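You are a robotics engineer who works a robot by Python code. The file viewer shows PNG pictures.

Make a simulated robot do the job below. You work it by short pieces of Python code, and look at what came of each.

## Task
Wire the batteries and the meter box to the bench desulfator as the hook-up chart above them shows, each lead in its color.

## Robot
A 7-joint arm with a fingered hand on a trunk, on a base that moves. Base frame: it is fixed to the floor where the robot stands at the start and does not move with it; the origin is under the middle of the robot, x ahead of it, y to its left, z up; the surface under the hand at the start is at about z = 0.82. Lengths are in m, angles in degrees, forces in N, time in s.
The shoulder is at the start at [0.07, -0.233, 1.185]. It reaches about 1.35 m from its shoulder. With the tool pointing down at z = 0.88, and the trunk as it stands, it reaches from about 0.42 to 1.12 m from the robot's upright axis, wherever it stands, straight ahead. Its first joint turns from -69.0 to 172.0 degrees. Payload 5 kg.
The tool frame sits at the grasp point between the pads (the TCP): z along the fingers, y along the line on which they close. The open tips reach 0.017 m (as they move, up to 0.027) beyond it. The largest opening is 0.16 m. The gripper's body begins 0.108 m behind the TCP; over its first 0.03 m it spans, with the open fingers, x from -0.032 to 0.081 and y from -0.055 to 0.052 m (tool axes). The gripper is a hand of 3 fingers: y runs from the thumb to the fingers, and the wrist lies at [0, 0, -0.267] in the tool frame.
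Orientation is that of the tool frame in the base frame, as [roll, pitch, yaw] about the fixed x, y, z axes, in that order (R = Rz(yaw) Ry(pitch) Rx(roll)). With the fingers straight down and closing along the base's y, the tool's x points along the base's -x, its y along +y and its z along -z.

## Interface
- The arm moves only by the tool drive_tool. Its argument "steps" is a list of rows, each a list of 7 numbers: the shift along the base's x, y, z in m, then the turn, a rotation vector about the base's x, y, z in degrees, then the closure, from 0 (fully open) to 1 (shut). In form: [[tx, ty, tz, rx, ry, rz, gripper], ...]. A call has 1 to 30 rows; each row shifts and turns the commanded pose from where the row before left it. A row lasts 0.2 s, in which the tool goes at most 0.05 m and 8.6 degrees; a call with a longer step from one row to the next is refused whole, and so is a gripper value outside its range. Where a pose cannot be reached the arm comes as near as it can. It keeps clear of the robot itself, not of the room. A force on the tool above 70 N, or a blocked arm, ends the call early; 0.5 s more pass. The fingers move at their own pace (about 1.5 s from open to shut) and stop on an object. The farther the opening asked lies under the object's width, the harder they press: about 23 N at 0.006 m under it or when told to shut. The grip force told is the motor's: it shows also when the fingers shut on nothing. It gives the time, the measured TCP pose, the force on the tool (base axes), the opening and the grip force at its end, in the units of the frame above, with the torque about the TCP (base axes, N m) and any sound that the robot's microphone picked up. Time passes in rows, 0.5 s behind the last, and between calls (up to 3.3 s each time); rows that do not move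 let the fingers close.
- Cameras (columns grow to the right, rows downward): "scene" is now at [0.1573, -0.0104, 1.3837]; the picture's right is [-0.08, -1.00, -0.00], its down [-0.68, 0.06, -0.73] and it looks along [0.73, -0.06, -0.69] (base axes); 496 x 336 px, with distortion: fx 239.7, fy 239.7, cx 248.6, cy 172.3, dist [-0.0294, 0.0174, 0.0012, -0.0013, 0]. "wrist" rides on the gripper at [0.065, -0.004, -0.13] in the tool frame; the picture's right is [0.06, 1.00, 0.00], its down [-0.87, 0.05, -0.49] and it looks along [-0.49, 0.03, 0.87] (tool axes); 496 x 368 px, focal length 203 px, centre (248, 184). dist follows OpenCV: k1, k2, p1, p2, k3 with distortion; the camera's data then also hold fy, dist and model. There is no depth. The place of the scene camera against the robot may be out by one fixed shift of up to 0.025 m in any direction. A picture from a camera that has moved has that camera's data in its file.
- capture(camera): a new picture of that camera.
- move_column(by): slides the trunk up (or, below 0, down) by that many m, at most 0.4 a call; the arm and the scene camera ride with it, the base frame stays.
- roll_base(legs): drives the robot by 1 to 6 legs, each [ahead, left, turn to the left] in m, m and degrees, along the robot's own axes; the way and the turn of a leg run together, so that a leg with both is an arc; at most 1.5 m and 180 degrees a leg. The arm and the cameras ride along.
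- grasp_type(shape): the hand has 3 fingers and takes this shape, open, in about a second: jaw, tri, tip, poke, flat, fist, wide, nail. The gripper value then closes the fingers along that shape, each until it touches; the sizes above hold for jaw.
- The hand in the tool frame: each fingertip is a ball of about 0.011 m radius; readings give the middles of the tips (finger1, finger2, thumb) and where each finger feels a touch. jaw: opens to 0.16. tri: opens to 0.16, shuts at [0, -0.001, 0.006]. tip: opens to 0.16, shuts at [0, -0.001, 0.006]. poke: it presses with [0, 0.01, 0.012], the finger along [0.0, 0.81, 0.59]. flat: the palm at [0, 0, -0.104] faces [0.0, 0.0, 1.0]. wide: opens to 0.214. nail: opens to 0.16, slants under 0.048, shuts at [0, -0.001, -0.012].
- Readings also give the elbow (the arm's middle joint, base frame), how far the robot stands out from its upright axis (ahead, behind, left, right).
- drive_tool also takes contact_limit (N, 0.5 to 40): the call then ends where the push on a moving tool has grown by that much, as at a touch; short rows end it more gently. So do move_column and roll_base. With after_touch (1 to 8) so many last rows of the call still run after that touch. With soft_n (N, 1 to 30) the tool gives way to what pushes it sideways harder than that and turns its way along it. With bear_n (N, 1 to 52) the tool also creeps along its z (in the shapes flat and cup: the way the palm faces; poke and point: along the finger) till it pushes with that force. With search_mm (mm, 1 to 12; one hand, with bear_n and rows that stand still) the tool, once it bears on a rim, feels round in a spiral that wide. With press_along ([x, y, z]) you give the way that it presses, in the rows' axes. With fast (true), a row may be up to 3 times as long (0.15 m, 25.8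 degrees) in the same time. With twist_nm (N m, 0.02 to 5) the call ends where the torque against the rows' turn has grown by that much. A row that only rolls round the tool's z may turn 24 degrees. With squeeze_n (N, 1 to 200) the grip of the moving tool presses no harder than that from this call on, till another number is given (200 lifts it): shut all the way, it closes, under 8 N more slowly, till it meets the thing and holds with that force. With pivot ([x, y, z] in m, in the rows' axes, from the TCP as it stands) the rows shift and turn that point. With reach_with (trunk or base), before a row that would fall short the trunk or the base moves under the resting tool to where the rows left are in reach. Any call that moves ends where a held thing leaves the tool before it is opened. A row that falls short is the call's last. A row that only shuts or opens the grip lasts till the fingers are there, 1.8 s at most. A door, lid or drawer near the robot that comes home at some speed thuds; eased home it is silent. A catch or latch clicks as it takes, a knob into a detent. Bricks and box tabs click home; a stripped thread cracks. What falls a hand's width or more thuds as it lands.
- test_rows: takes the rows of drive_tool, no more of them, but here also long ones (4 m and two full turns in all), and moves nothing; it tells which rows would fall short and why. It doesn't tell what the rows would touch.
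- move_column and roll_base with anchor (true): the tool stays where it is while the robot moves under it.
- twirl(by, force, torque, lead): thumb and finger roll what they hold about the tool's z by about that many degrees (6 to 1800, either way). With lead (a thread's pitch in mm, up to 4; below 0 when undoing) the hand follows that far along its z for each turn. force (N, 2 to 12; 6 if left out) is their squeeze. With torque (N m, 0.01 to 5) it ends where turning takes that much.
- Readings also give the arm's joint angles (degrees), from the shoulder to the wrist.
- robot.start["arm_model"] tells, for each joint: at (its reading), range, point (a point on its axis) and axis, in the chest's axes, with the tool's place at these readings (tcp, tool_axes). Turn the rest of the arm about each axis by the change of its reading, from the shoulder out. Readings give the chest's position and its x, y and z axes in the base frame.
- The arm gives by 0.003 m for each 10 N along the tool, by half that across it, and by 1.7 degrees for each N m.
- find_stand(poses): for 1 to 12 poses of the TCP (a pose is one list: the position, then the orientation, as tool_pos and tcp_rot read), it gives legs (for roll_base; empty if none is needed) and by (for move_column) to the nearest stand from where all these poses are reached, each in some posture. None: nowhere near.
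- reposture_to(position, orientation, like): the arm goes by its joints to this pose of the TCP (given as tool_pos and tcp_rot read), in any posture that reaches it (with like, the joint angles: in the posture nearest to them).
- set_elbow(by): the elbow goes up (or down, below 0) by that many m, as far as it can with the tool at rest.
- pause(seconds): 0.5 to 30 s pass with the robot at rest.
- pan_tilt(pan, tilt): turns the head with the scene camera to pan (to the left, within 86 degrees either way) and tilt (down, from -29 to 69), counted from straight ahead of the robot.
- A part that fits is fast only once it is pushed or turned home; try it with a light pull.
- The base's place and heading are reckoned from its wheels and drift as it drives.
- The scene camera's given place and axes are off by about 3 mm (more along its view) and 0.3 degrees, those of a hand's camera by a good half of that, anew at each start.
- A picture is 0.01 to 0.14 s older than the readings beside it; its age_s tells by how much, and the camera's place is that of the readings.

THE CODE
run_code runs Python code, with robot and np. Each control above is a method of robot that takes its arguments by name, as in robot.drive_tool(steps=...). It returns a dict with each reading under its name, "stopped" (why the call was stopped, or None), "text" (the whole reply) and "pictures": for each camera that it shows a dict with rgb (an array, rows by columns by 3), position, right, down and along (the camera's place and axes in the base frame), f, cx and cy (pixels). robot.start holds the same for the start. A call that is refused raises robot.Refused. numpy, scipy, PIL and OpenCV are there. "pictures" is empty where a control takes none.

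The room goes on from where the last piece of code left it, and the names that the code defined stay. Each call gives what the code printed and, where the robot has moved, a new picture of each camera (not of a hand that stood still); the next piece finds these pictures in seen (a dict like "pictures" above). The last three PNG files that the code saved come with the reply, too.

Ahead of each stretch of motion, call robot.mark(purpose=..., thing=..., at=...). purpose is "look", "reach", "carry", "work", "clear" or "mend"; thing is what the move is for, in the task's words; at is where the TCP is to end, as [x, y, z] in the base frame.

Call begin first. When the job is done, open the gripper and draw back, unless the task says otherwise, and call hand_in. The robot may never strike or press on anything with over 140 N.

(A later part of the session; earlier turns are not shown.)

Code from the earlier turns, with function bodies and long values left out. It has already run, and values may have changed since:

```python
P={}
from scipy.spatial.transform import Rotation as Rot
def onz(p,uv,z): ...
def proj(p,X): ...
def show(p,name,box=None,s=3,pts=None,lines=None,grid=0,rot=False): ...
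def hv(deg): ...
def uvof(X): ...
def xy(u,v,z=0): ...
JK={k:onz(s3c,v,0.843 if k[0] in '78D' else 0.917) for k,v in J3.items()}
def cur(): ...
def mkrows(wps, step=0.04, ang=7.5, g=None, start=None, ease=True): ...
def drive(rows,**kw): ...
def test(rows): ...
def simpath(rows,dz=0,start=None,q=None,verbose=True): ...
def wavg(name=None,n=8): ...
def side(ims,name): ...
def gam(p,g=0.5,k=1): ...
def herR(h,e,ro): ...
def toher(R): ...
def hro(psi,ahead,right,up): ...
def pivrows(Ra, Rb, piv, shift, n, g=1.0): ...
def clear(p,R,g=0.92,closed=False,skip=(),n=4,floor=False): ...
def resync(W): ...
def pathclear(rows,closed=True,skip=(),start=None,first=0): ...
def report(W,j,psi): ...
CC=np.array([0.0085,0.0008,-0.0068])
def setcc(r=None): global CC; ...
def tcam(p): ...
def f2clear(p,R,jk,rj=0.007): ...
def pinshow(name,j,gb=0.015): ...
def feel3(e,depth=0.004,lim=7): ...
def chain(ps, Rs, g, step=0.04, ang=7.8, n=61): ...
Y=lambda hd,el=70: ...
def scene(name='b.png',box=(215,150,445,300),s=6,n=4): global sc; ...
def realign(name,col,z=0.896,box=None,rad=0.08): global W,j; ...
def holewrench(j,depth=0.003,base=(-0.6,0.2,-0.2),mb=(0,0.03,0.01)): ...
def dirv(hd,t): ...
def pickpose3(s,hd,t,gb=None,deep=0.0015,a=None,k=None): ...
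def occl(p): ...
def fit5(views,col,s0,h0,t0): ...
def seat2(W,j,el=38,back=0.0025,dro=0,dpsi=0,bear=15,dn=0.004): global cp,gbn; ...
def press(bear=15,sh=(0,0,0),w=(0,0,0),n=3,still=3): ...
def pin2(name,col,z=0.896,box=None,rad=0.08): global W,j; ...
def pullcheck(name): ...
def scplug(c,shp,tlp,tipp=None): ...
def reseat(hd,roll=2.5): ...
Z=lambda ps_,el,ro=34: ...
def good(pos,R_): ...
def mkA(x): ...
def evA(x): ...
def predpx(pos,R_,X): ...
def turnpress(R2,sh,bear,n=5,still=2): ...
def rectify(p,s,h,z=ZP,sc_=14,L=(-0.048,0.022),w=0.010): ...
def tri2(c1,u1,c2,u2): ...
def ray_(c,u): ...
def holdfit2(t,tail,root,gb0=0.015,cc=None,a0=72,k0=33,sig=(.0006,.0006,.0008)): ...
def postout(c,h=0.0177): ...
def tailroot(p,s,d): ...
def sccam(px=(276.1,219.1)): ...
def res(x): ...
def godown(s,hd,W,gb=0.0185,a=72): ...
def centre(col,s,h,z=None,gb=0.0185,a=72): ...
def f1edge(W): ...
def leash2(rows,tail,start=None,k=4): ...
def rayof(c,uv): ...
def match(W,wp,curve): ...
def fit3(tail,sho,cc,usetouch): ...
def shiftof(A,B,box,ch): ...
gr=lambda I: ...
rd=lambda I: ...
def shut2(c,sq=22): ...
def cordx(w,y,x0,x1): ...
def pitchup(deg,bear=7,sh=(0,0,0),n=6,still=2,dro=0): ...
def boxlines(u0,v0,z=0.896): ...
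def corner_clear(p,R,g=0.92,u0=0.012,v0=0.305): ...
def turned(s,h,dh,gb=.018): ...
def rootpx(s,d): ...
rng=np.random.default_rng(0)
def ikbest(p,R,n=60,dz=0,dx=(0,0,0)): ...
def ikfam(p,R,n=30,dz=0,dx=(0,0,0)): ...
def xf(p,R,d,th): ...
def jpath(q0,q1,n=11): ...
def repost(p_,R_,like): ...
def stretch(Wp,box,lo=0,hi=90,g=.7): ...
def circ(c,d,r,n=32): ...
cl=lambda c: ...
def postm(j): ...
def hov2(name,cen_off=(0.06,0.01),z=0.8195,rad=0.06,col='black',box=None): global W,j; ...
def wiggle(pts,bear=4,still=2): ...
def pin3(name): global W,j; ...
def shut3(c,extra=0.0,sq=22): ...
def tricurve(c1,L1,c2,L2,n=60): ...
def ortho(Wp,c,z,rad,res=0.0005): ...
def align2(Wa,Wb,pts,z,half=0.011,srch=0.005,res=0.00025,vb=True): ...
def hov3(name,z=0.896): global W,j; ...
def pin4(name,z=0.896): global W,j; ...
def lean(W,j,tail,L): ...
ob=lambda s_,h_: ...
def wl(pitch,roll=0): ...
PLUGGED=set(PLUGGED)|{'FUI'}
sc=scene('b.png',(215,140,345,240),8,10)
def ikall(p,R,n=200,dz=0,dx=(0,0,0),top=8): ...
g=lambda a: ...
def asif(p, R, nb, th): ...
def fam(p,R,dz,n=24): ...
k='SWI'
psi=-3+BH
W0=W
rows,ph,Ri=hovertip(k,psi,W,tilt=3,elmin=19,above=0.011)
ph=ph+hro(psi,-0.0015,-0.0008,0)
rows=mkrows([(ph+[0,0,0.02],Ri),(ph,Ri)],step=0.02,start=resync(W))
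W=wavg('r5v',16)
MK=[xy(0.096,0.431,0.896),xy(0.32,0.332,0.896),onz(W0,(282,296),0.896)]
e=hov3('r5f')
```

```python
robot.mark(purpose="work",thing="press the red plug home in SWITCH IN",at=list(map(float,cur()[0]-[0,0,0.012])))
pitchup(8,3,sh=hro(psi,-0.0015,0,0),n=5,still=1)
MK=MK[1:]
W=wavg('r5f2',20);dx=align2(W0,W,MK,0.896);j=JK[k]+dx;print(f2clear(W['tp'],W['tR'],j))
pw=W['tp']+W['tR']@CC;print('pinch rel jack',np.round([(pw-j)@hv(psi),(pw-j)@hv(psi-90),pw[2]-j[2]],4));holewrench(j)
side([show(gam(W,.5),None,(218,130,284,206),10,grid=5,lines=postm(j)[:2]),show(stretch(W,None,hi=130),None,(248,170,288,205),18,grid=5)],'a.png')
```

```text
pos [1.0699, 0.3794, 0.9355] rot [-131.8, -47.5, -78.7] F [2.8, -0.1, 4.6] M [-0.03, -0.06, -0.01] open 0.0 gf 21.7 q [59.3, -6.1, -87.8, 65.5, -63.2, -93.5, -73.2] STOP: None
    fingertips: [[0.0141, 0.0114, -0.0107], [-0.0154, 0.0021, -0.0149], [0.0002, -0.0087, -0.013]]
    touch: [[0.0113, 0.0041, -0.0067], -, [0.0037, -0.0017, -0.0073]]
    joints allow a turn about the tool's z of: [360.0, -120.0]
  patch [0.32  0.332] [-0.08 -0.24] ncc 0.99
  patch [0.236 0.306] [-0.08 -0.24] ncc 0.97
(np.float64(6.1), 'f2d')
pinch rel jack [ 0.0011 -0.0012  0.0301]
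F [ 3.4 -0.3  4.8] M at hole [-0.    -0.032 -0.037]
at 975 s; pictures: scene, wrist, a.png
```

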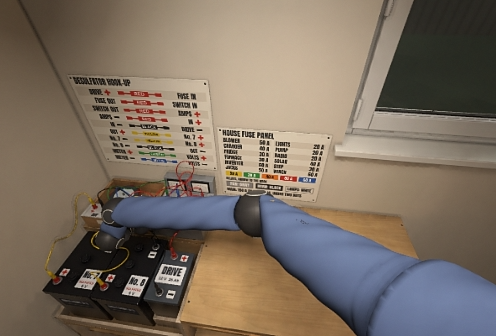

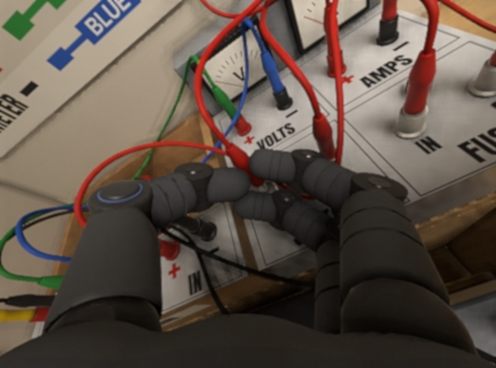

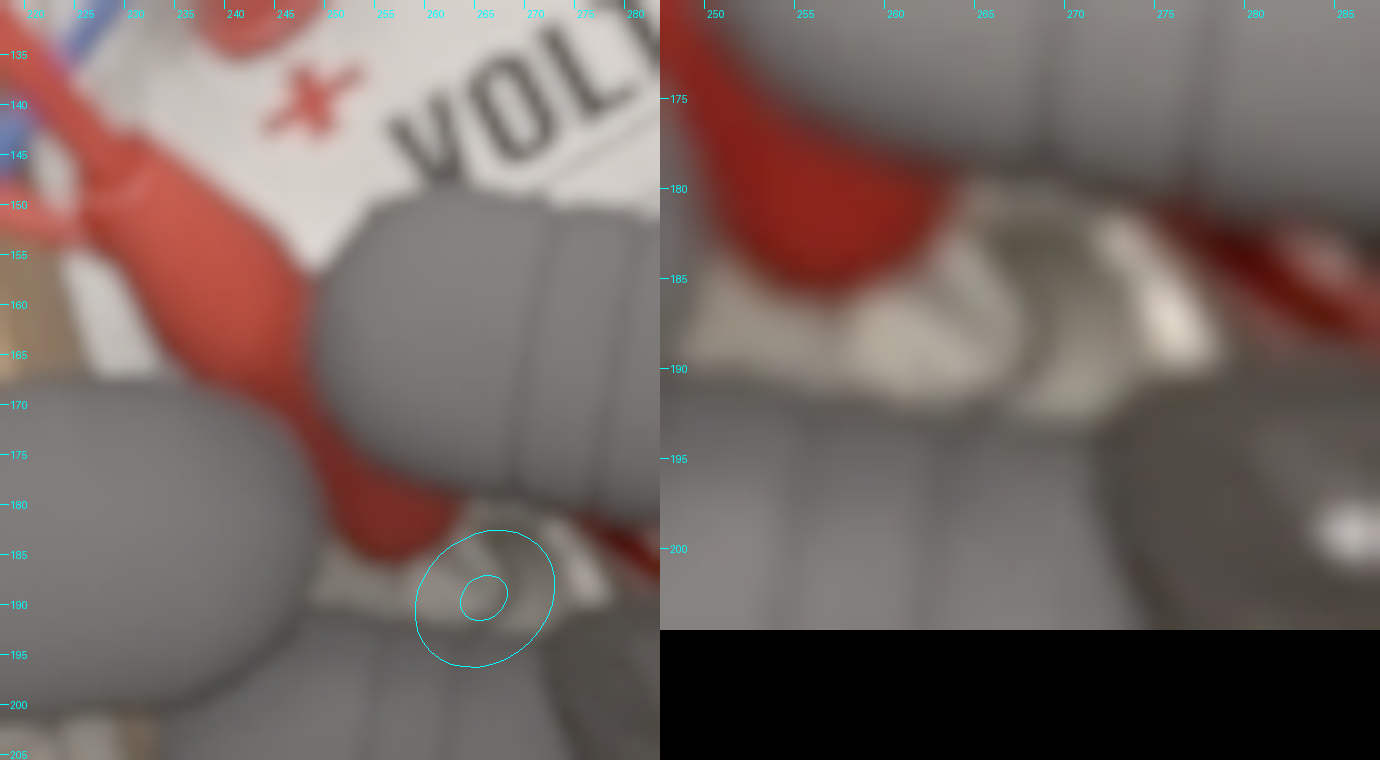

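```python
setcc();HS,HD=holdfit2(tcam(W),np.array([228.3,147.0]),np.array([261.2,184.9]),gb0=.016,a0=68)
jj=onz(W,(265.4,188.8),JK[k][2]);print(jj-j)
lean(W,jj,np.array([228.3,147.0]),0.054)
p,R=W['tp'],W['tR']
print('shoulder rel jack',[(round((p+R@HS-jj)@v*1e3,1)) for v in (hv(psi),hv(psi-90),np.array([0,0,1]))],'dir',[(round(np.degrees(np.arcsin((R@HD)@v)),1)) for v in (hv(psi),hv(psi-90))])
print(toher(R));cp=CC.copy();gbn=0.0155
rows=pivrows(R,herR(psi,38,toher(R)[2]),cp,hro(psi,-0.002,0,-0.003),5);print(simpath(rows));test(rows)
print([(a,round(b[0]*1e3),b[1]) for a,b in clear(p,R,closed=True,skip=(k,),n=6)])
```

```text
hold [ 0.0082  0.0015 -0.0064 67.0837 34.6608  0.0154] res [ 0.8  0.9  0.5 -0.1 -0.2  0.2 -0.2  0.2] tip [-0.0156  0.018   0.0059]
[ 0.0007 -0.      0.    ]
L 54 top leans ahead 3.1 right -0.7 deg
shoulder rel jack [np.float64(-0.1), np.float64(-0.4), np.float64(14.2)] dir [np.float64(-3.8), np.float64(0.3)]
[-22.144   26.7282  34.3149]
   [ 59.  -5. -86.  67. -56. -92. -82.] 0.0 18
   [ 57.  -4. -84.  69. -51. -92. -88.] 0.0 19
   [ 56.  -3. -82.  70. -48. -92. -93.] 0.0 20
   [ 55.  -2. -79.  70. -45. -92. -98.] 0.0 21
   [  54.   -2.  -76.   71.  -43.  -92. -102.] 0.0 21
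(array([  53.5178,   -2.1363,  -76.3314,   70.9312,  -43.2365,  -91.5211, -101.9141]), (np.float64(7.867161538831873e-16), np.float64(18.41361634170691)))
5 every row is in reach
fingertips at the last pose, as now bent (base frame): [[1.055, 0.367, 0.942], [1.05, 0.395, 0.929], [1.062, 0.391, 0.942]]
[('SWOplug', 12, 'f1m'), ('boxes', 12, 'f2m'), ('IN-plug', 18, 'thm'), ('SWO', 21, 'f1m'), ('toggle', 26, 'f1d'), ('8-plug', 38, 'f2p')]
at 975 s; pictures: scene, wrist
```

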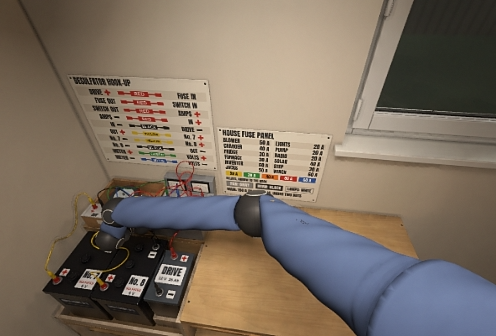

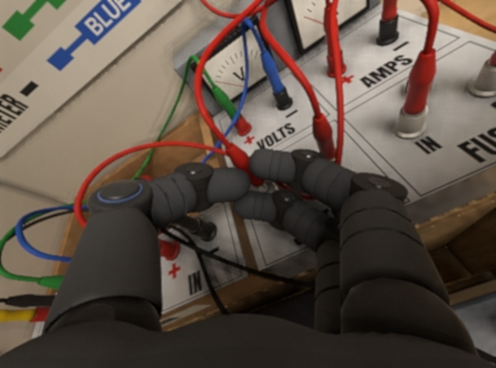

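```python
JK[k]=jj.copy();W0=W;MK=[xy(0.32,0.332,0.896),onz(W,(270,135),0.896)]
pitchup(10,5,sh=hro(psi,-0.002,0.0003,0),n=6,still=1)
W=wavg('r5f3',20);dx=align2(W0,W,MK,0.896,half=0.009);j=JK[k]+dx;print(f2clear(W['tp'],W['tR'],j))
pw=W['tp']+W['tR']@CC;print('pinch rel jack',np.round([(pw-j)@hv(psi),(pw-j)@hv(psi-90),pw[2]-j[2]],4));holewrench(j)
side([show(gam(W,.5),None,(218,130,284,206),10,grid=5,lines=postm(j)[:2]),show(stretch(W,None,hi=130),None,(245,168,285,203),18,grid=5)],'a.png')
```

```text
pos [1.0684, 0.3804, 0.9327] rot [-142.9, -41.6, -71.0] F [5.9, -1.8, 5.2] M [-0.06, -0.13, 0.03] open 0.0 gf 21.7 q [56.5, -5.4, -77.4, 66.1, -68.3, -90.4, -76.6] STOP: None
    fingertips: [[0.0141, 0.0114, -0.0107], [-0.0154, 0.0021, -0.0149], [0.0002, -0.0087, -0.013]]
    touch: [[0.0114, 0.0053, -0.0052], -, [0.0035, -0.0031, -0.0059]]
    joints allow a turn about the tool's z of: [360.0, -140.0]
  patch [0.32  0.332] [-0.32 -0.15] ncc 1.00
  patch [0.185 0.42 ] [-0.24  0.08] ncc 0.99
(np.float64(9.2), 'f2d')
pinch rel jack [ 0.     -0.0007  0.0277]
F [ 6.5 -2.   5.4] M at hole [ 0.015 -0.036 -0.024]
at 977 s; pictures: scene, wrist, a.png
```

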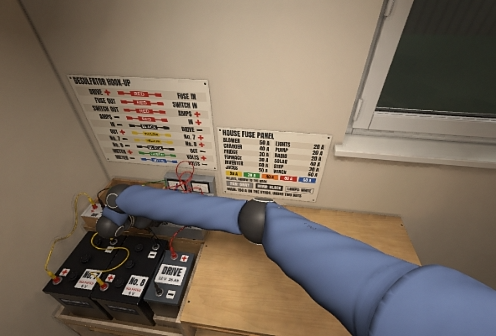

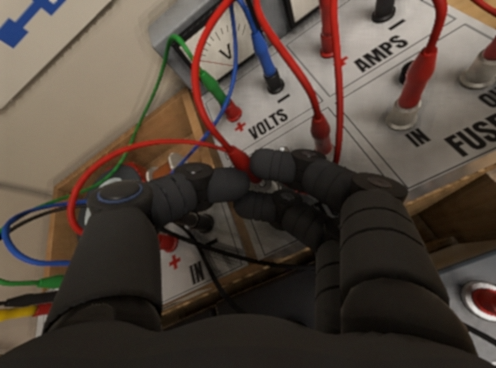

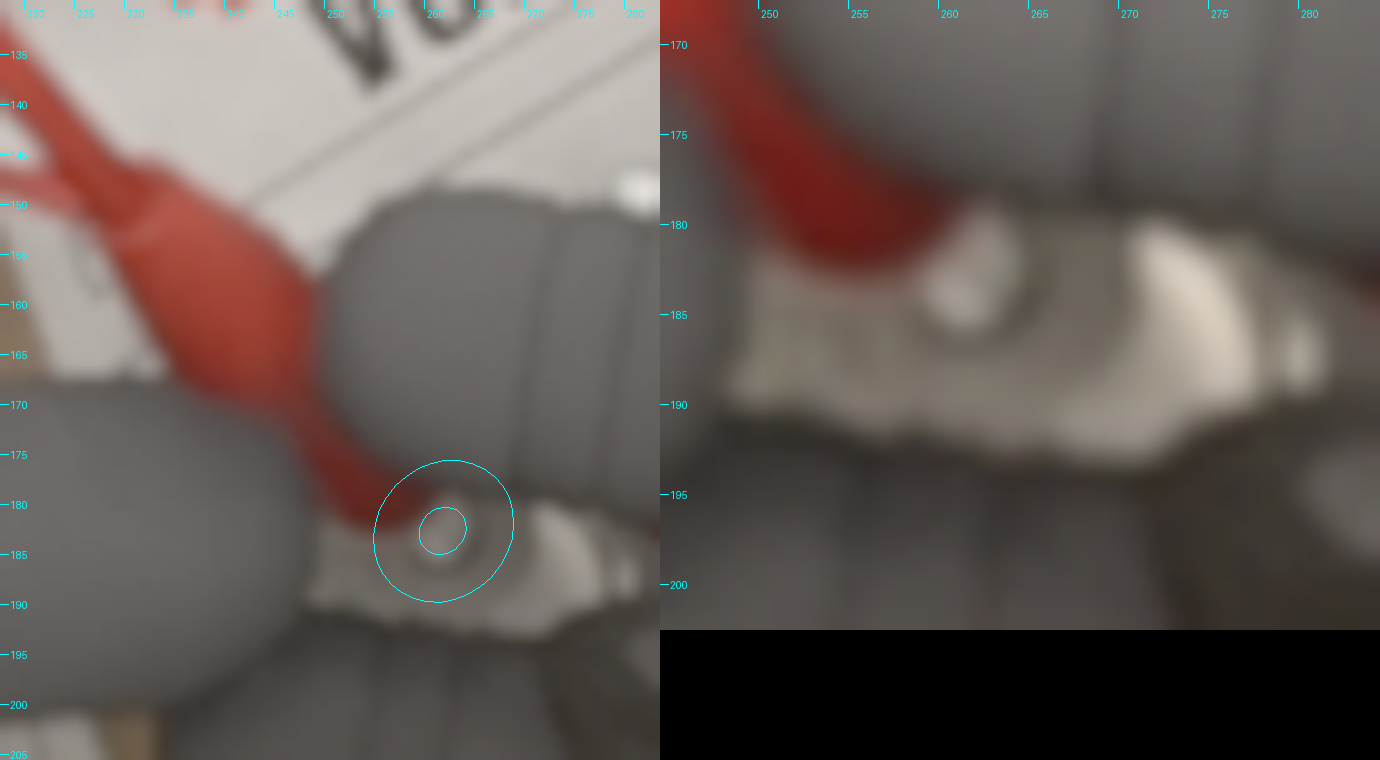

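```python
lean(W,j,np.array([229.6,149.5]),0.052);print(toher(cur()[1]))
sn=press(14,sh=hro(psi,0.0008,0.0003,0),w=wl(-2),n=4,still=4);print(sn)
W=wavg('r5f4',20);dx=align2(W0,W,MK,0.896,half=0.009);j=JK[k]+dx
W=pinshow('r5f4',j,gb=gbn);holewrench(j)
```

```text
L 52 top leans ahead 4.2 right 0.3 deg
[-22.2789  36.6148  34.1926]
pos [1.067, 0.3818, 0.9259] rot [-141.0, -42.6, -72.3] F [1.5, -2.4, 11.9] M [-0.1, -0.04, 0.01] open 0.0 gf 21.6 q [57.4, -5.5, -80.8, 65.6, -66.3, -89.9, -75.7] STOP: None
    mean force: [2.2, -1.92, 10.1]
    fingertips: [[0.0141, 0.0114, -0.0107], [-0.0154, 0.0021, -0.0149], [0.0002, -0.0087, -0.013]]
    touch: [[0.0113, 0.0044, -0.006], -, [0.0037, -0.0034, -0.0074]]
    joints allow a turn about the tool's z of: [360.0, -140.0]
False
  patch [0.32  0.332] [-0.72 -0.54] ncc 0.99
  patch [0.185 0.42 ] [-1.18  0.41] ncc 0.99
pinch rel jack mm: ahead -1.4 right -1.4 up 21.1 (np.float64(5.9), 'f2d')
F [ 2.1 -2.6 12.1] M at hole [ 0.025 -0.072 -0.022]
at 978 s; pictures: scene, wrist, a.png
```

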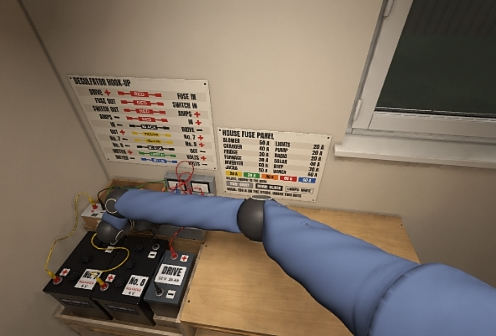

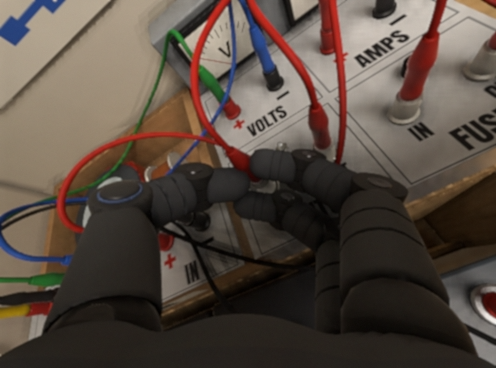

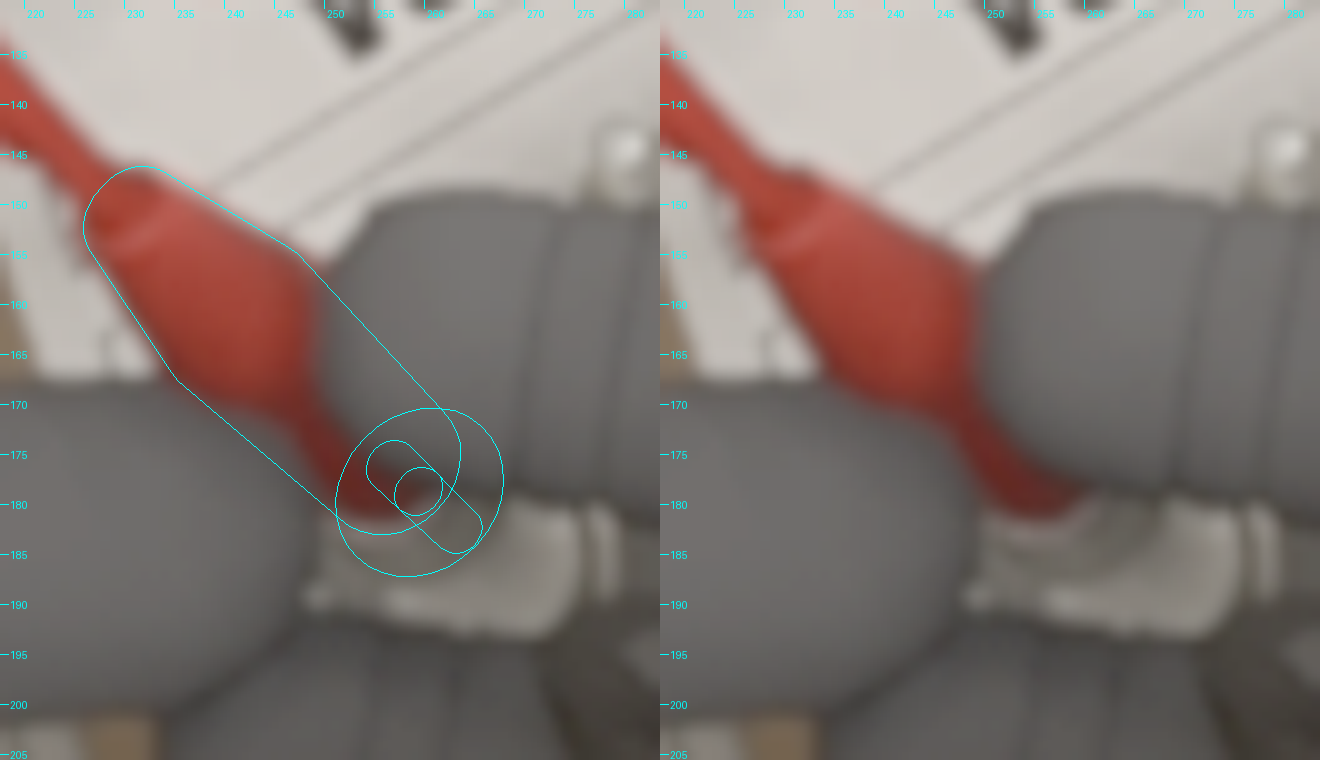

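```python
sn=press(15,sh=hro(psi,0.0008,0.0007,0),w=wl(-2,0.7),n=4,still=4);print(sn)
W=wavg('r5f5',20);dx=align2(W0,W,MK,0.896,half=0.009);j=JK[k]+dx
W=pinshow('r5f5',j,gb=gbn);holewrench(j)
```

```text
pos [1.0657, 0.3795, 0.9222] rot [-138.4, -43.5, -74.0] F [3.4, -0.1, 15.1] M [-0.08, 0.01, 0.04] open 0.0 gf 21.9 q [58.2, -5.4, -84.1, 65.7, -64.3, -89.7, -74.5] STOP: None
    mean force: [1.95, -0.24, 10.56]
    fingertips: [[0.0141, 0.0114, -0.0107], [-0.0154, 0.0021, -0.0149], [0.0002, -0.0087, -0.013]]
    touch: [[0.0115, 0.0041, -0.0062], -, [0.004, -0.0033, -0.0067]]
    joints allow a turn about the tool's z of: [360.0, -140.0]
    heard: snap
True
  patch [0.32  0.332] [-0.33 -0.94] ncc 0.91
  patch [0.185 0.42 ] [-0.01 -0.79] ncc 0.99
pinch rel jack mm: ahead -2.7 right -0.3 up 17.1 (np.float64(4.3), 'f2d')
F [ 4.  -0.3 15.3] M at hole [0.009 0.016 0.008]
at 980 s; pictures: scene, wrist, a.png
```

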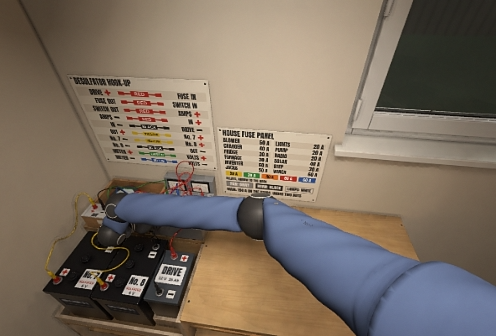

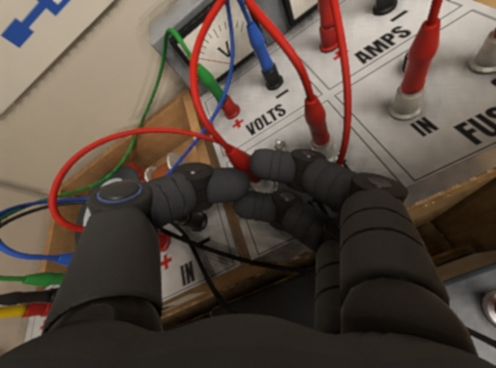

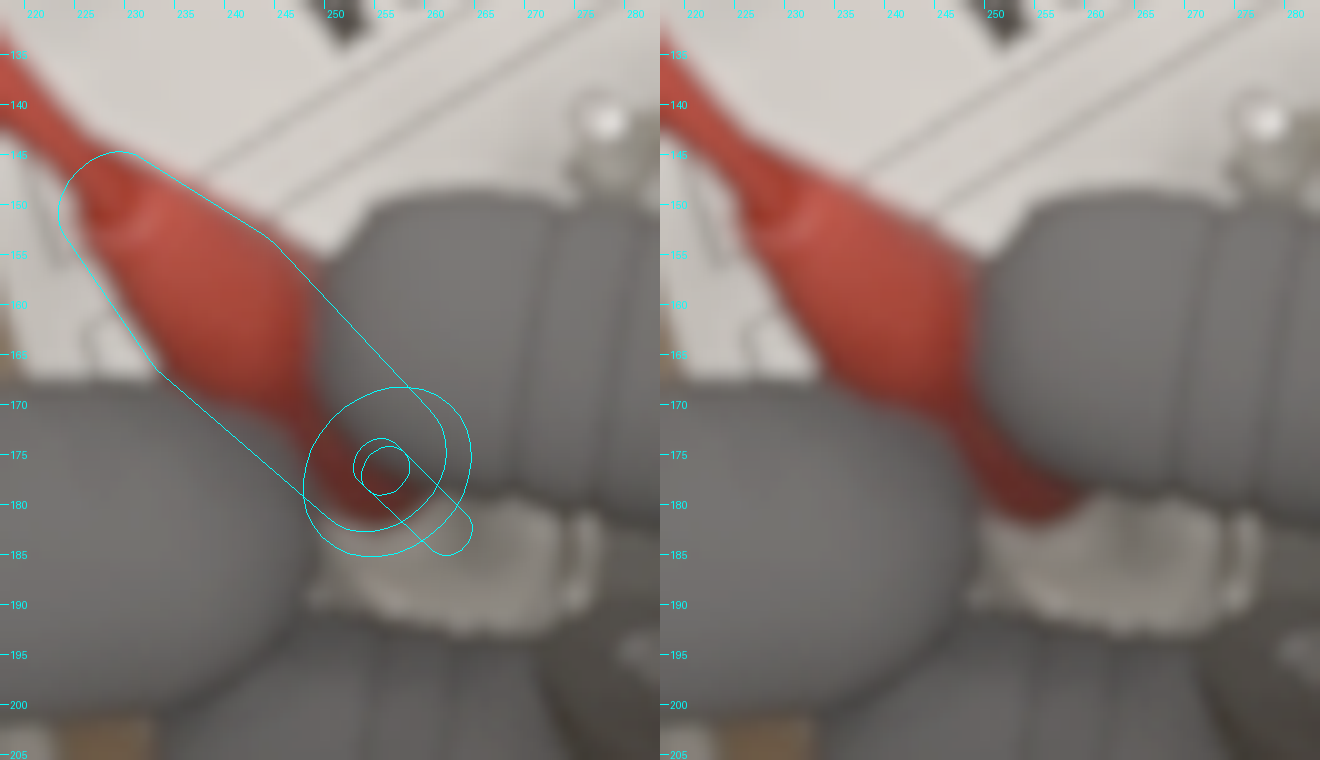

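```python
r=pullcheck('SWITCH IN');JK[k]=j.copy();PLUGGED.add('SWI');print(len(PLUGGED),sorted(PLUGGED))
W=wavg('r5f6',20);dx=align2(W0,W,MK,0.896,half=0.009);W=pinshow('r5f6',JK[k],gb=gbn)
show(gam(W,.6),'c.png',s=2.5,grid=20)
```

```text
pull: F0 0.0 rose 1.4 mm F [-0.1, 0.7, -3.0] [] stopped in row 4: 
20 ['7+', '7-', '8+', '8-', 'A+', 'A-', 'D+', 'D-', 'FUI', 'FUO', 'IN+', 'IN-', 'MET+', 'MET-', 'OUT+', 'OUT-', 'SWI', 'SWO', 'V+', 'V-']
  patch [0.32  0.332] [-0.8  -0.78] ncc 0.92
  patch [0.185 0.42 ] [-1.04 -0.7 ] ncc 0.99
pinch rel jack mm: ahead -3.9 right -0.5 up 18.6 (np.float64(5.9), 'f2d')
at 983 s; pictures: scene, wrist, a.png, c.png
```

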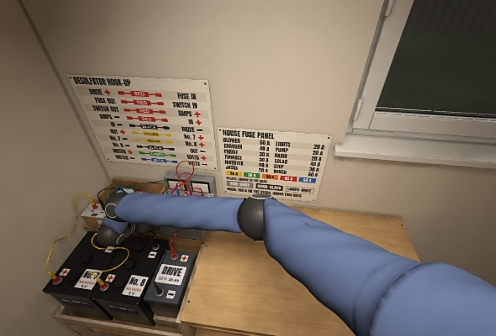

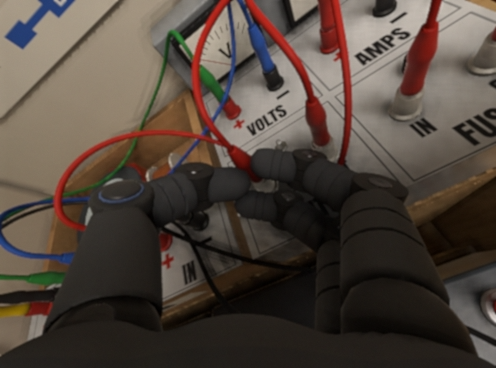

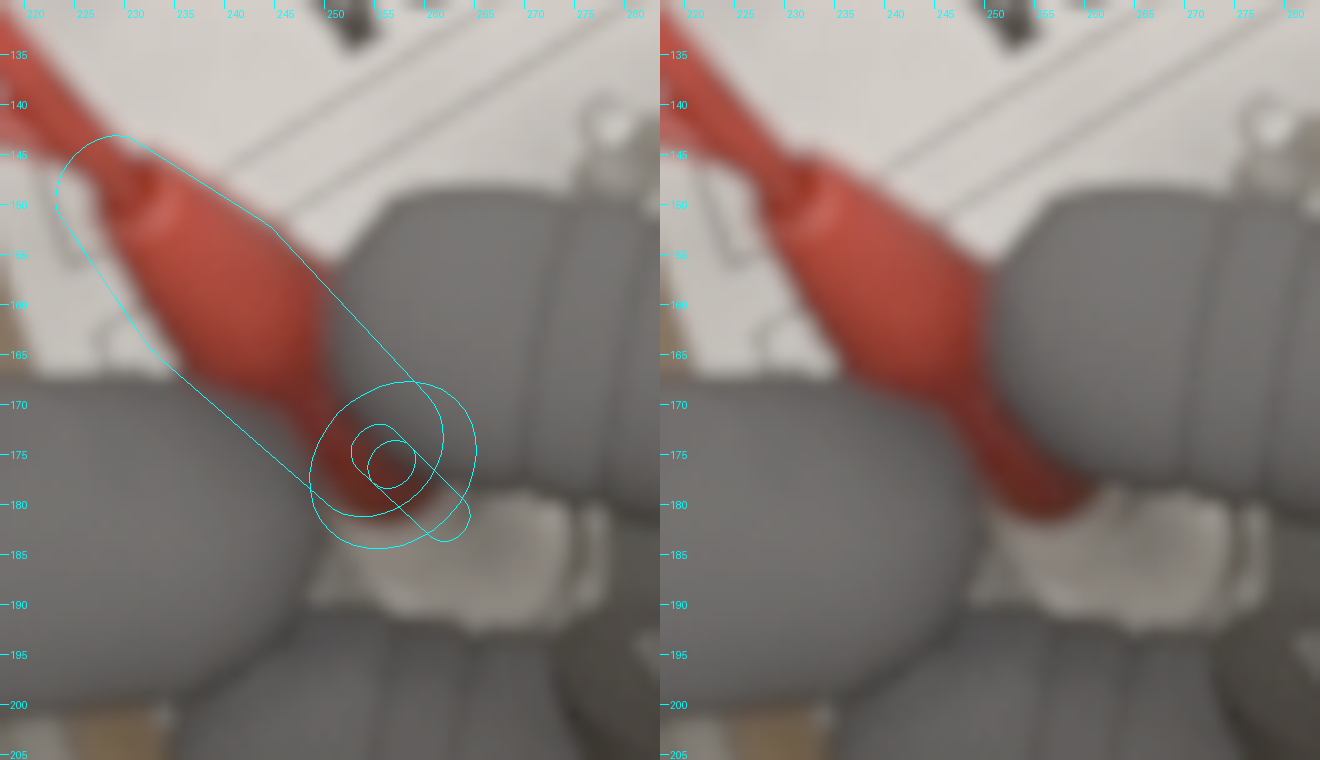

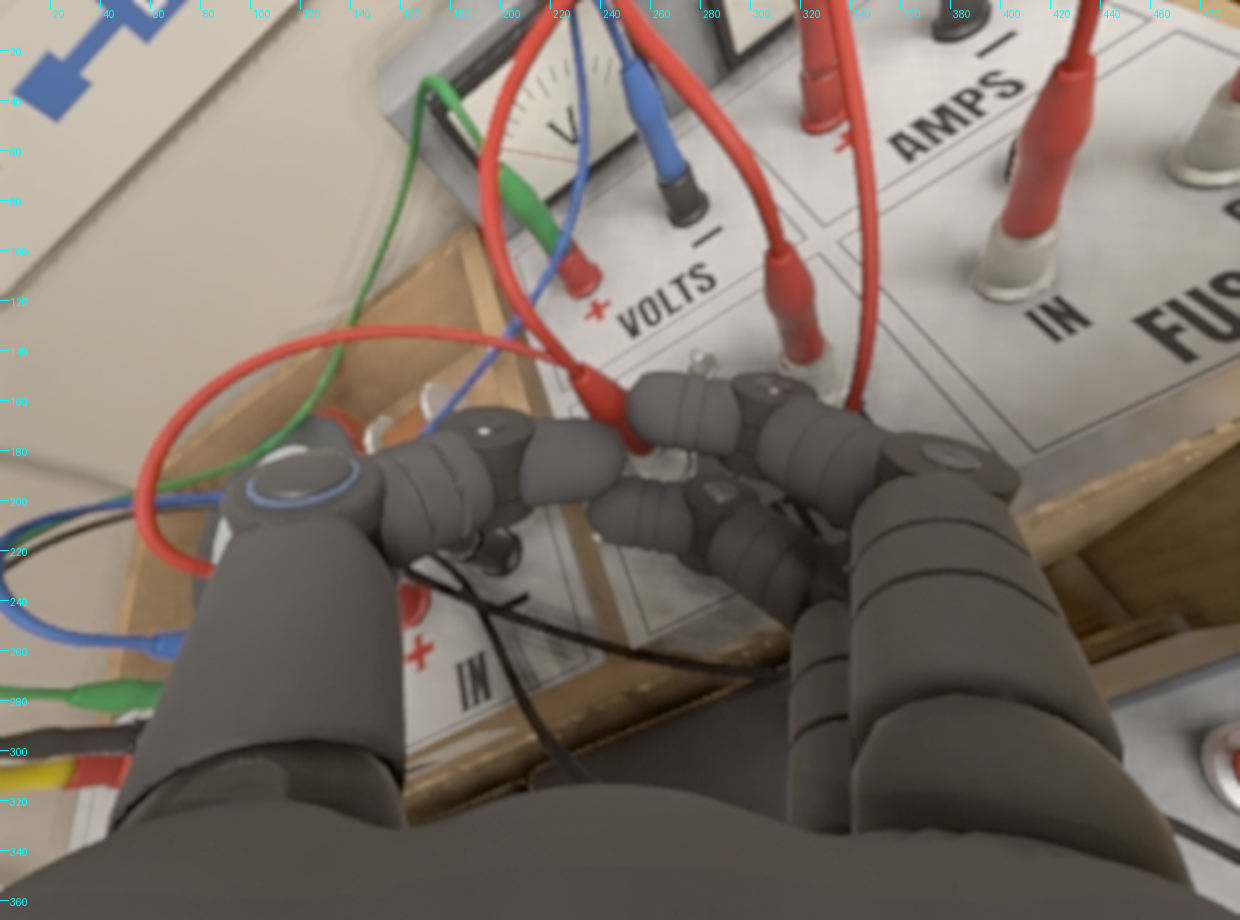

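```python
p,R=cur();p1=p+hro(toher(R)[0],-0.016,0,0.024)
rel=[[0,0,0,0,0,0,0.965]]+mkrows([(p1,R,0.955)],step=0.012,ease=False)
for x in rel[1:]:x[6]=0.955
rel[1][6]=0.965
p2=xy(0.205,0.29,1.005);p3=xy(0.17,0.235,1.06);R3=Z(10,36,30)
rows=mkrows([(p2,R,0.95),(p3,R3,0.9)],step=0.03,start=(p1,R))
for i,x in enumerate(rows):x[6]=float(np.interp(i,[1,len(rows)-1],[0.955,0.85]))
print(simpath(rel+rows,verbose=False),pathclear(rows,False,('SWI',),(p1,R)));test(rel+rows)
robot.mark(purpose="clear",thing="the red plug in SWITCH IN",at=list(map(float,p3)))
r=drive(rel+rows)
W=wavg('z0',20);show(gam(W,.55),'a.png',s=2.8,grid=20)
```

```text
(array([  46.5128,    5.8603,  -70.8979,  102.641 ,  -31.0829, -104.29  , -132.1251]), (np.float64(9.99061232191216e-16), np.float64(10.307851985993949))) (0, ('boxes', (0.0327, 'f2m')))
11 every row is in reach
fingertips at the last pose, as now bent (base frame): [[0.935, 0.36, 1.071], [0.923, 0.385, 1.056], [0.936, 0.386, 1.07]]
pos [0.9426, 0.3784, 1.0613] rot [-145.5, -44.3, -53.6] F [0.0, 1.1, -1.1] M [0.02, -0.01, 0.02] open 0.0229 gf 0.1 q [38.5, -1.0, -56.6, 99.9, -64.0, -109.7, -114.2] STOP: None
    fingertips: [[0.0152, 0.0226, -0.0126], [-0.0142, 0.0225, -0.0118], [-0.0002, -0.0239, -0.013]]
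    joints allow a turn about the tool's z of: [360.0, -60.0]
at 987 s; pictures: scene, wrist, a.png
```

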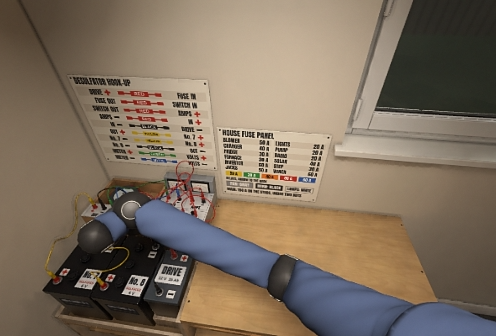

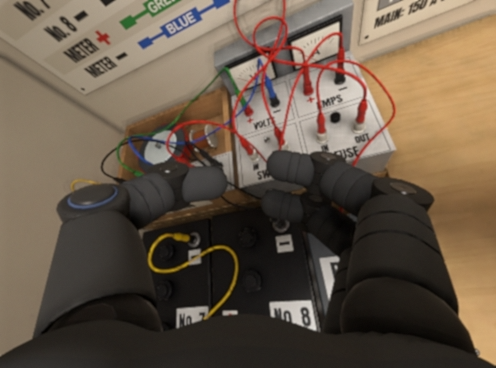

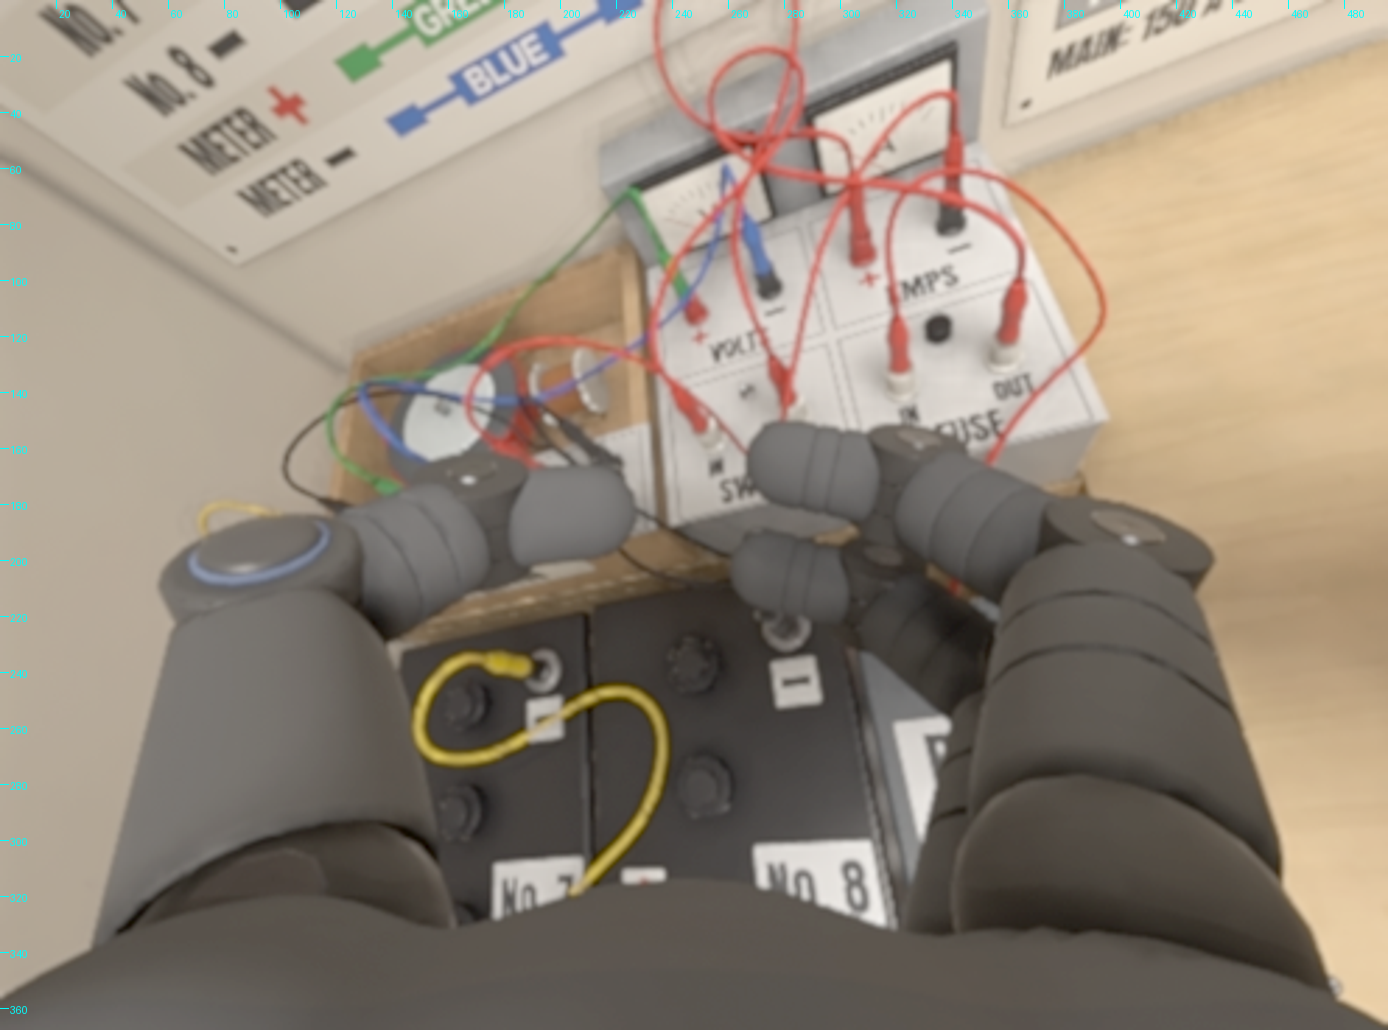

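```python
ims=[]
for n in('r4f3','r4f5'):
    Wq=P[n];uv=proj(Wq,JK['8-']+[0,0,0.012]);box=(uv[0]-45,uv[1]-35,uv[0]+35,uv[1]+30)
    ims.append(show(stretch(Wq,None,hi=90,g=.6),None,box,8,grid=10))
side(ims,'a.png')
Wq=P['r4v'];show(gam(Wq,.6),'b.png',(40,10,260,190),6,grid=10)
Wq=P['r4f3'];show(gam(Wq,.55),'c.png',(0,0,230,340),3.5,grid=20)
```

```text
at 987 s; pictures: a.png, b.png, c.png
```

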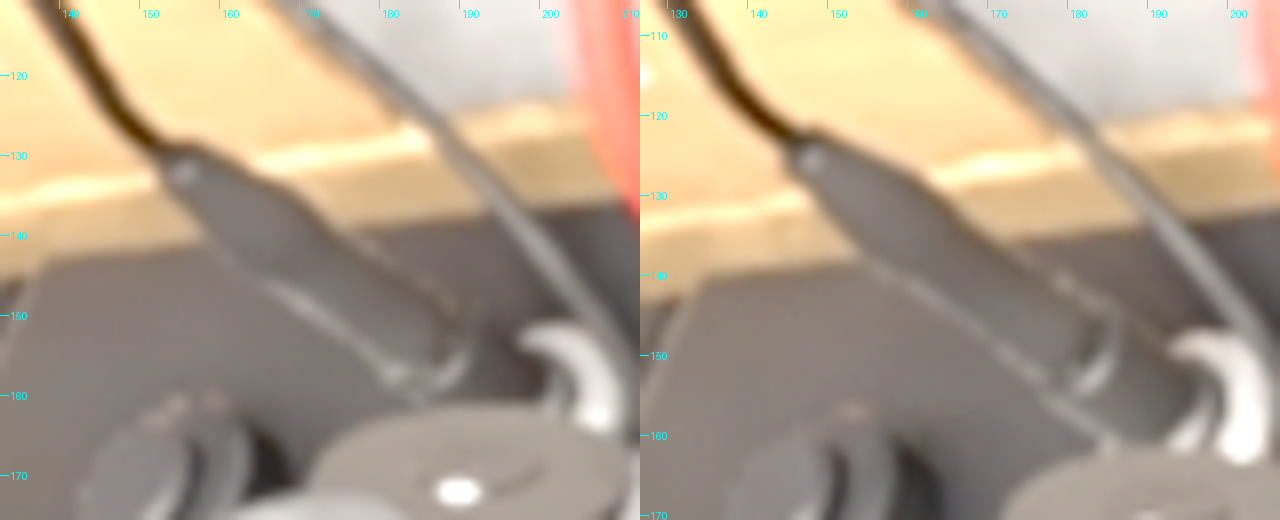

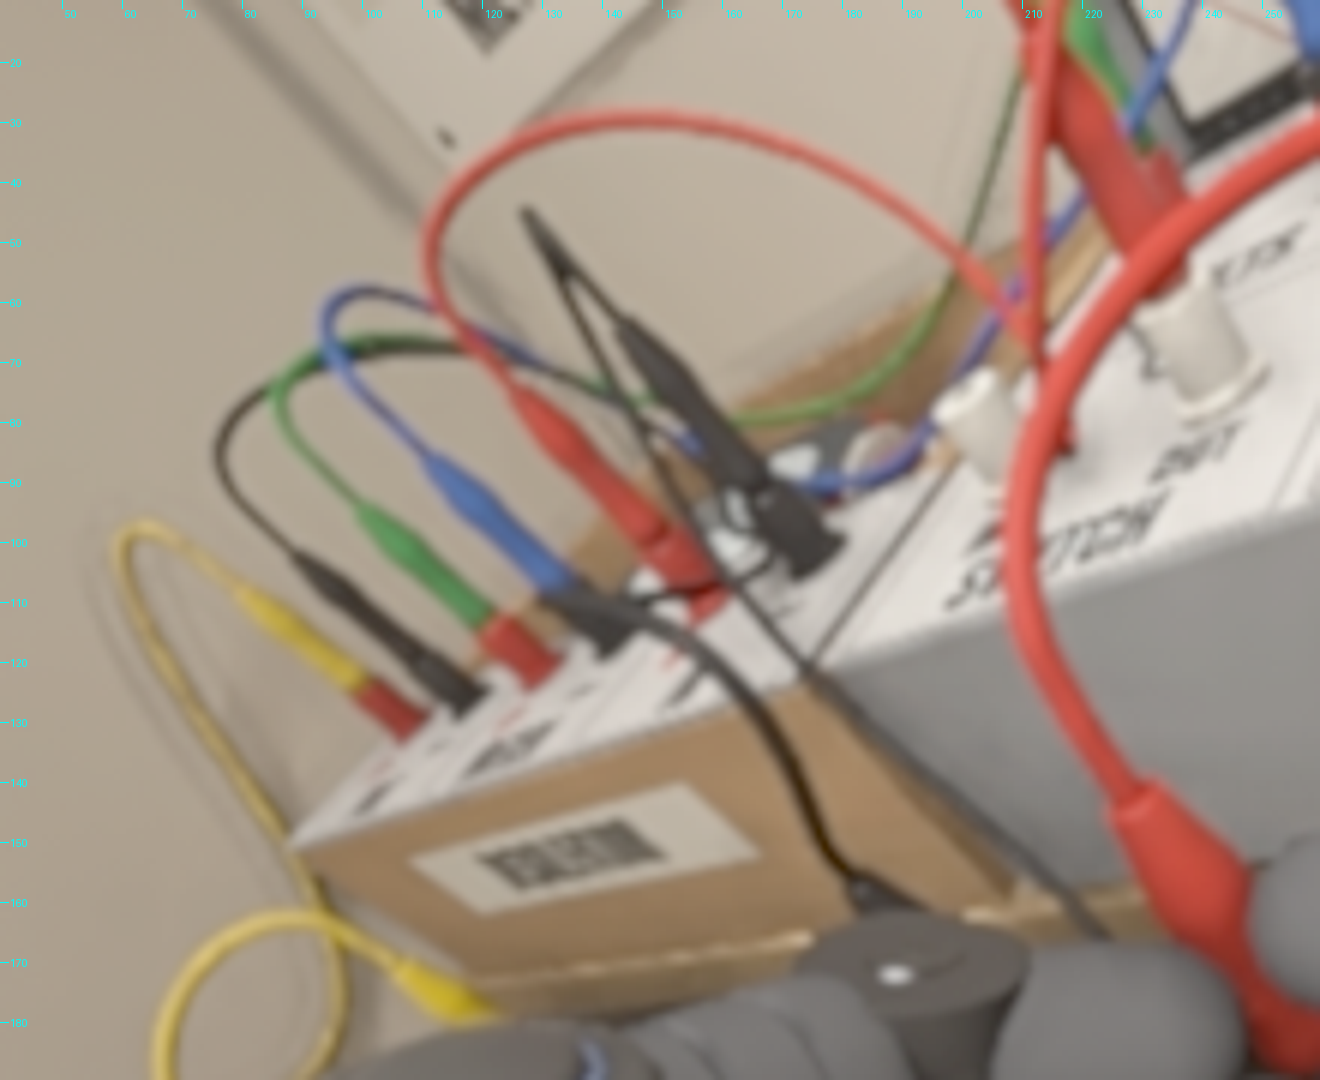

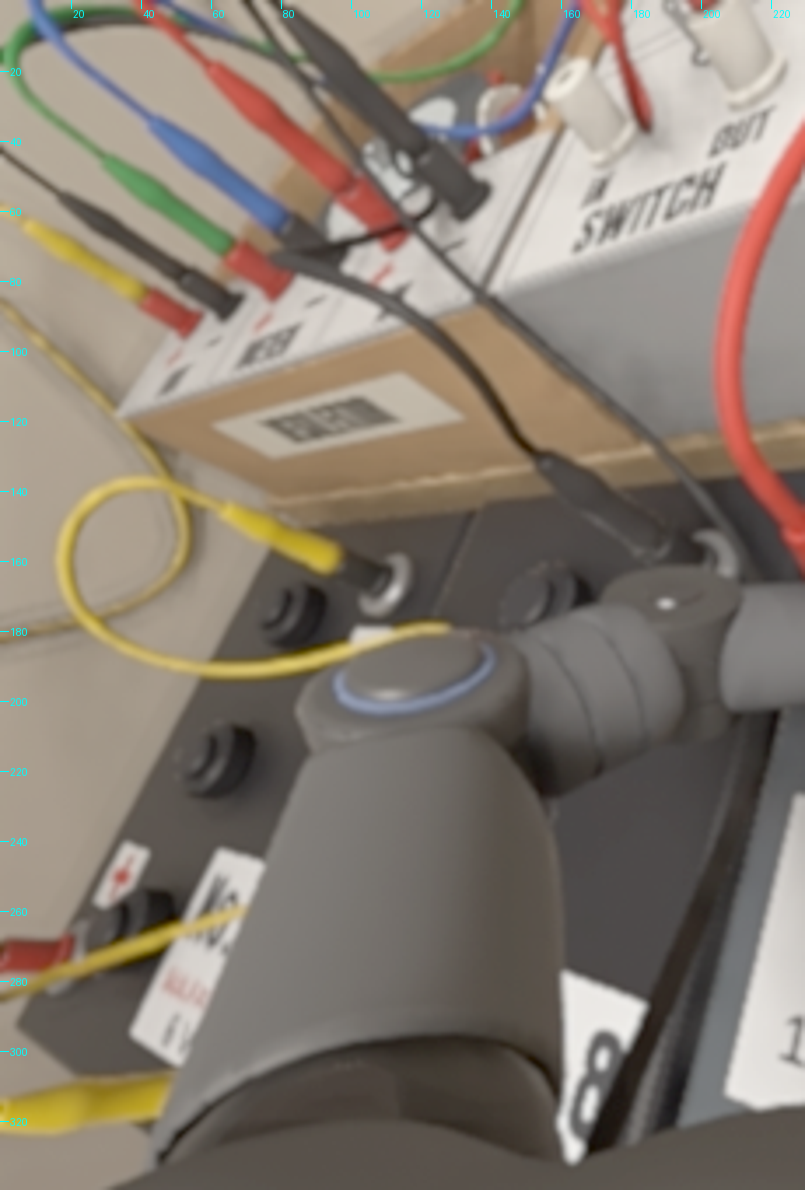

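```python
p,R=cur();pf=xy(-0.30,0.14,1.13);Rf=Z(25,60,15)
rows=chain([p,xy(0.03,0.17,1.12),pf],[R,Z(22,45,25),Rf],0.5,step=0.045)
for i,x in enumerate(rows):x[6]=float(np.interp(i,[0,len(rows)-3],[0.8,0.0]))
q,w=simpath(rows,verbose=False);print(len(rows),np.round(q),w,pathclear(rows,False));t_=robot.test_rows(steps=rows)['text'];print(t_)
if 'every row is in reach' in t_ and w[0]<1e-3:
    robot.mark(purpose="clear",thing="the wired batteries and meter box",at=list(map(float,pf)))
    r=drive(rows)
    scene('b.png',(30,140,240,320),6.5,16)
    show(gam(sc,.75),'a.png',(60,65,225,180),8)
    W=wavg('z1',20);show(gam(W,.6),'c.png',s=2.5)
```

```text
13 [  -3.   12.  -12.  144.    3. -115. -172.] (np.float64(0.46362586939857414), np.float64(0.0)) (0, ('D+plug', (0.1579, 'f2m')))
would fall short: row 6, 7, 8, 9, 10, 11, 12, 13 (row 6: the arm would meet the robot's body; short by 0.042 m and 3.0 degrees; the last pose is in reach with the trunk moved by -0.4 m; with reach_with the robot looks for a place from which the rows are in reach)
fingertips at the last pose, as now bent (base frame): [[0.701, -0.062, 1.143], [0.676, -0.056, 1.128], [0.694, -0.014, 1.143]]
at 987 s; pictures: scene, wrist
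```

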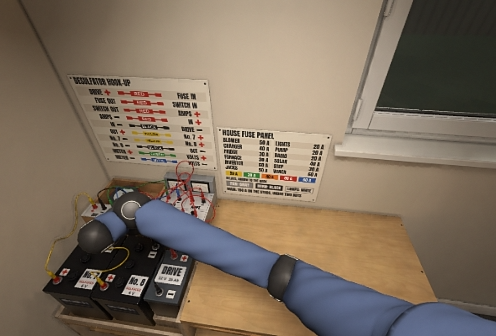

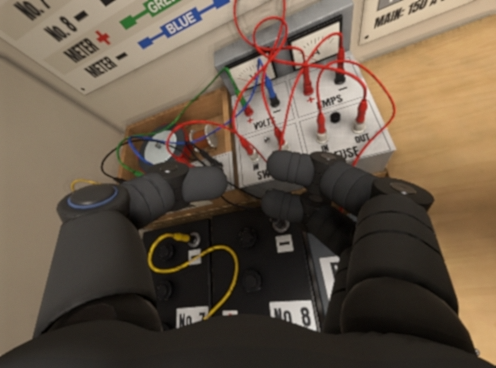

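```python
best=[]
for it in range(80):
    pf=xy(rng.uniform(-0.33,-0.24),rng.uniform(0.22,0.30),rng.uniform(1.0,1.1));a_=(rng.uniform(35,60),rng.uniform(45,75),rng.uniform(15,35))
    pm=xy(0.02,rng.uniform(0.19,0.23),rng.uniform(1.09,1.13));b_=(rng.uniform(28,45),rng.uniform(35,55),rng.uniform(20,34))
    rows=chain([p,pm,pf],[R,Z(*b_),Z(*a_)],0.5,step=0.045);q,w=simpath(rows[:2],verbose=False)
    q2,w2=simpath(rows[2:],start=(p+np.sum(np.array(rows[:2])[:,:3],0),(Rot.from_rotvec(np.radians(rows[1][3:6]))*Rot.from_rotvec(np.radians(rows[0][3:6]))).as_matrix()@R),q=q,verbose=False)
    best.append((-1000*max(w[0],w2[0])+min(w2[1],20)-0.7*len(rows),len(rows),np.round(q2),w2,pf,pm,a_,b_,rows))
best.sort(key=lambda x:-x[0])
for b in best[:3]:print(round(b[0],1),b[1],b[2],np.round(b[3],3),np.round(uvof(b[4]),2),np.round(uvof(b[5]),2),np.round(b[6]),np.round(b[7]),robot.test_rows(steps=b[8])['text'][:80])
rows=best[0][8];pf=best[0][4]
for i,x in enumerate(rows):x[6]=float(np.interp(i,[0,len(rows)-2],[0.8,0.0]))
print(pathclear(rows,False));simpath(rows)
```

```text
2.6 12 [  73.   60.  -86.  132.  -62.  -31. -116.] [ 0.    10.969] [-0.25  0.26  1.06] [0.02 0.23 1.1 ] [50. 61. 33.] [43. 36. 31.] every row is in reach
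fingertips at the last pose, as now bent (base frame): [[0
2.5 12 [  81.   56.  -96.  129.  -64.  -24. -127.] [ 0.    10.889] [-0.25  0.24  1.04] [0.02 0.21 1.1 ] [56. 69. 23.] [43. 36. 27.] every row is in reach
fingertips at the last pose, as now bent (base frame): [[0
-10.1 13 [  61.   70.  -73.  132.  -58.  -26. -135.] [0.001 0.   ] [-0.32  0.27  1.06] [0.02 0.21 1.09] [53. 59. 28.] [37. 37. 33.] every row is in reach
fingertips at the last pose, as now bent (base frame): [[0
(0, ('D+plug', (0.1539, 'f2m')))
   [  41.    5.  -61.  105.  -52. -104. -123.] 0.0 11
   [  41.   11.  -62.  112.  -49.  -98. -130.] 0.0 17
   [  41.   17.  -61.  118.  -48.  -90. -134.] 0.0 25
   [  40.   22.  -58.  123.  -50.  -82. -137.] 0.0 21
   [  39.   28.  -54.  127.  -56.  -72. -137.] 0.0 17
   [  41.   34.  -53.  129.  -63.  -64. -131.] 0.0 15
   [  47.   40.  -59.  131.  -65.  -57. -123.] 0.0 13
   [  55.   45.  -65.  132.  -66.  -50. -117.] 0.0 12
   [  61.   50.  -72.  133.  -66.  -44. -114.] 0.0 11
   [  66.   54.  -78.  133.  -65.  -39. -113.] 0.0 11
   [  70.   58.  -82.  132.  -64.  -34. -114.] 0.0 12
   [  73.   60.  -86.  132.  -62.  -31. -116.] 0.0 12
at 987 s; pictures: scene, wrist
```

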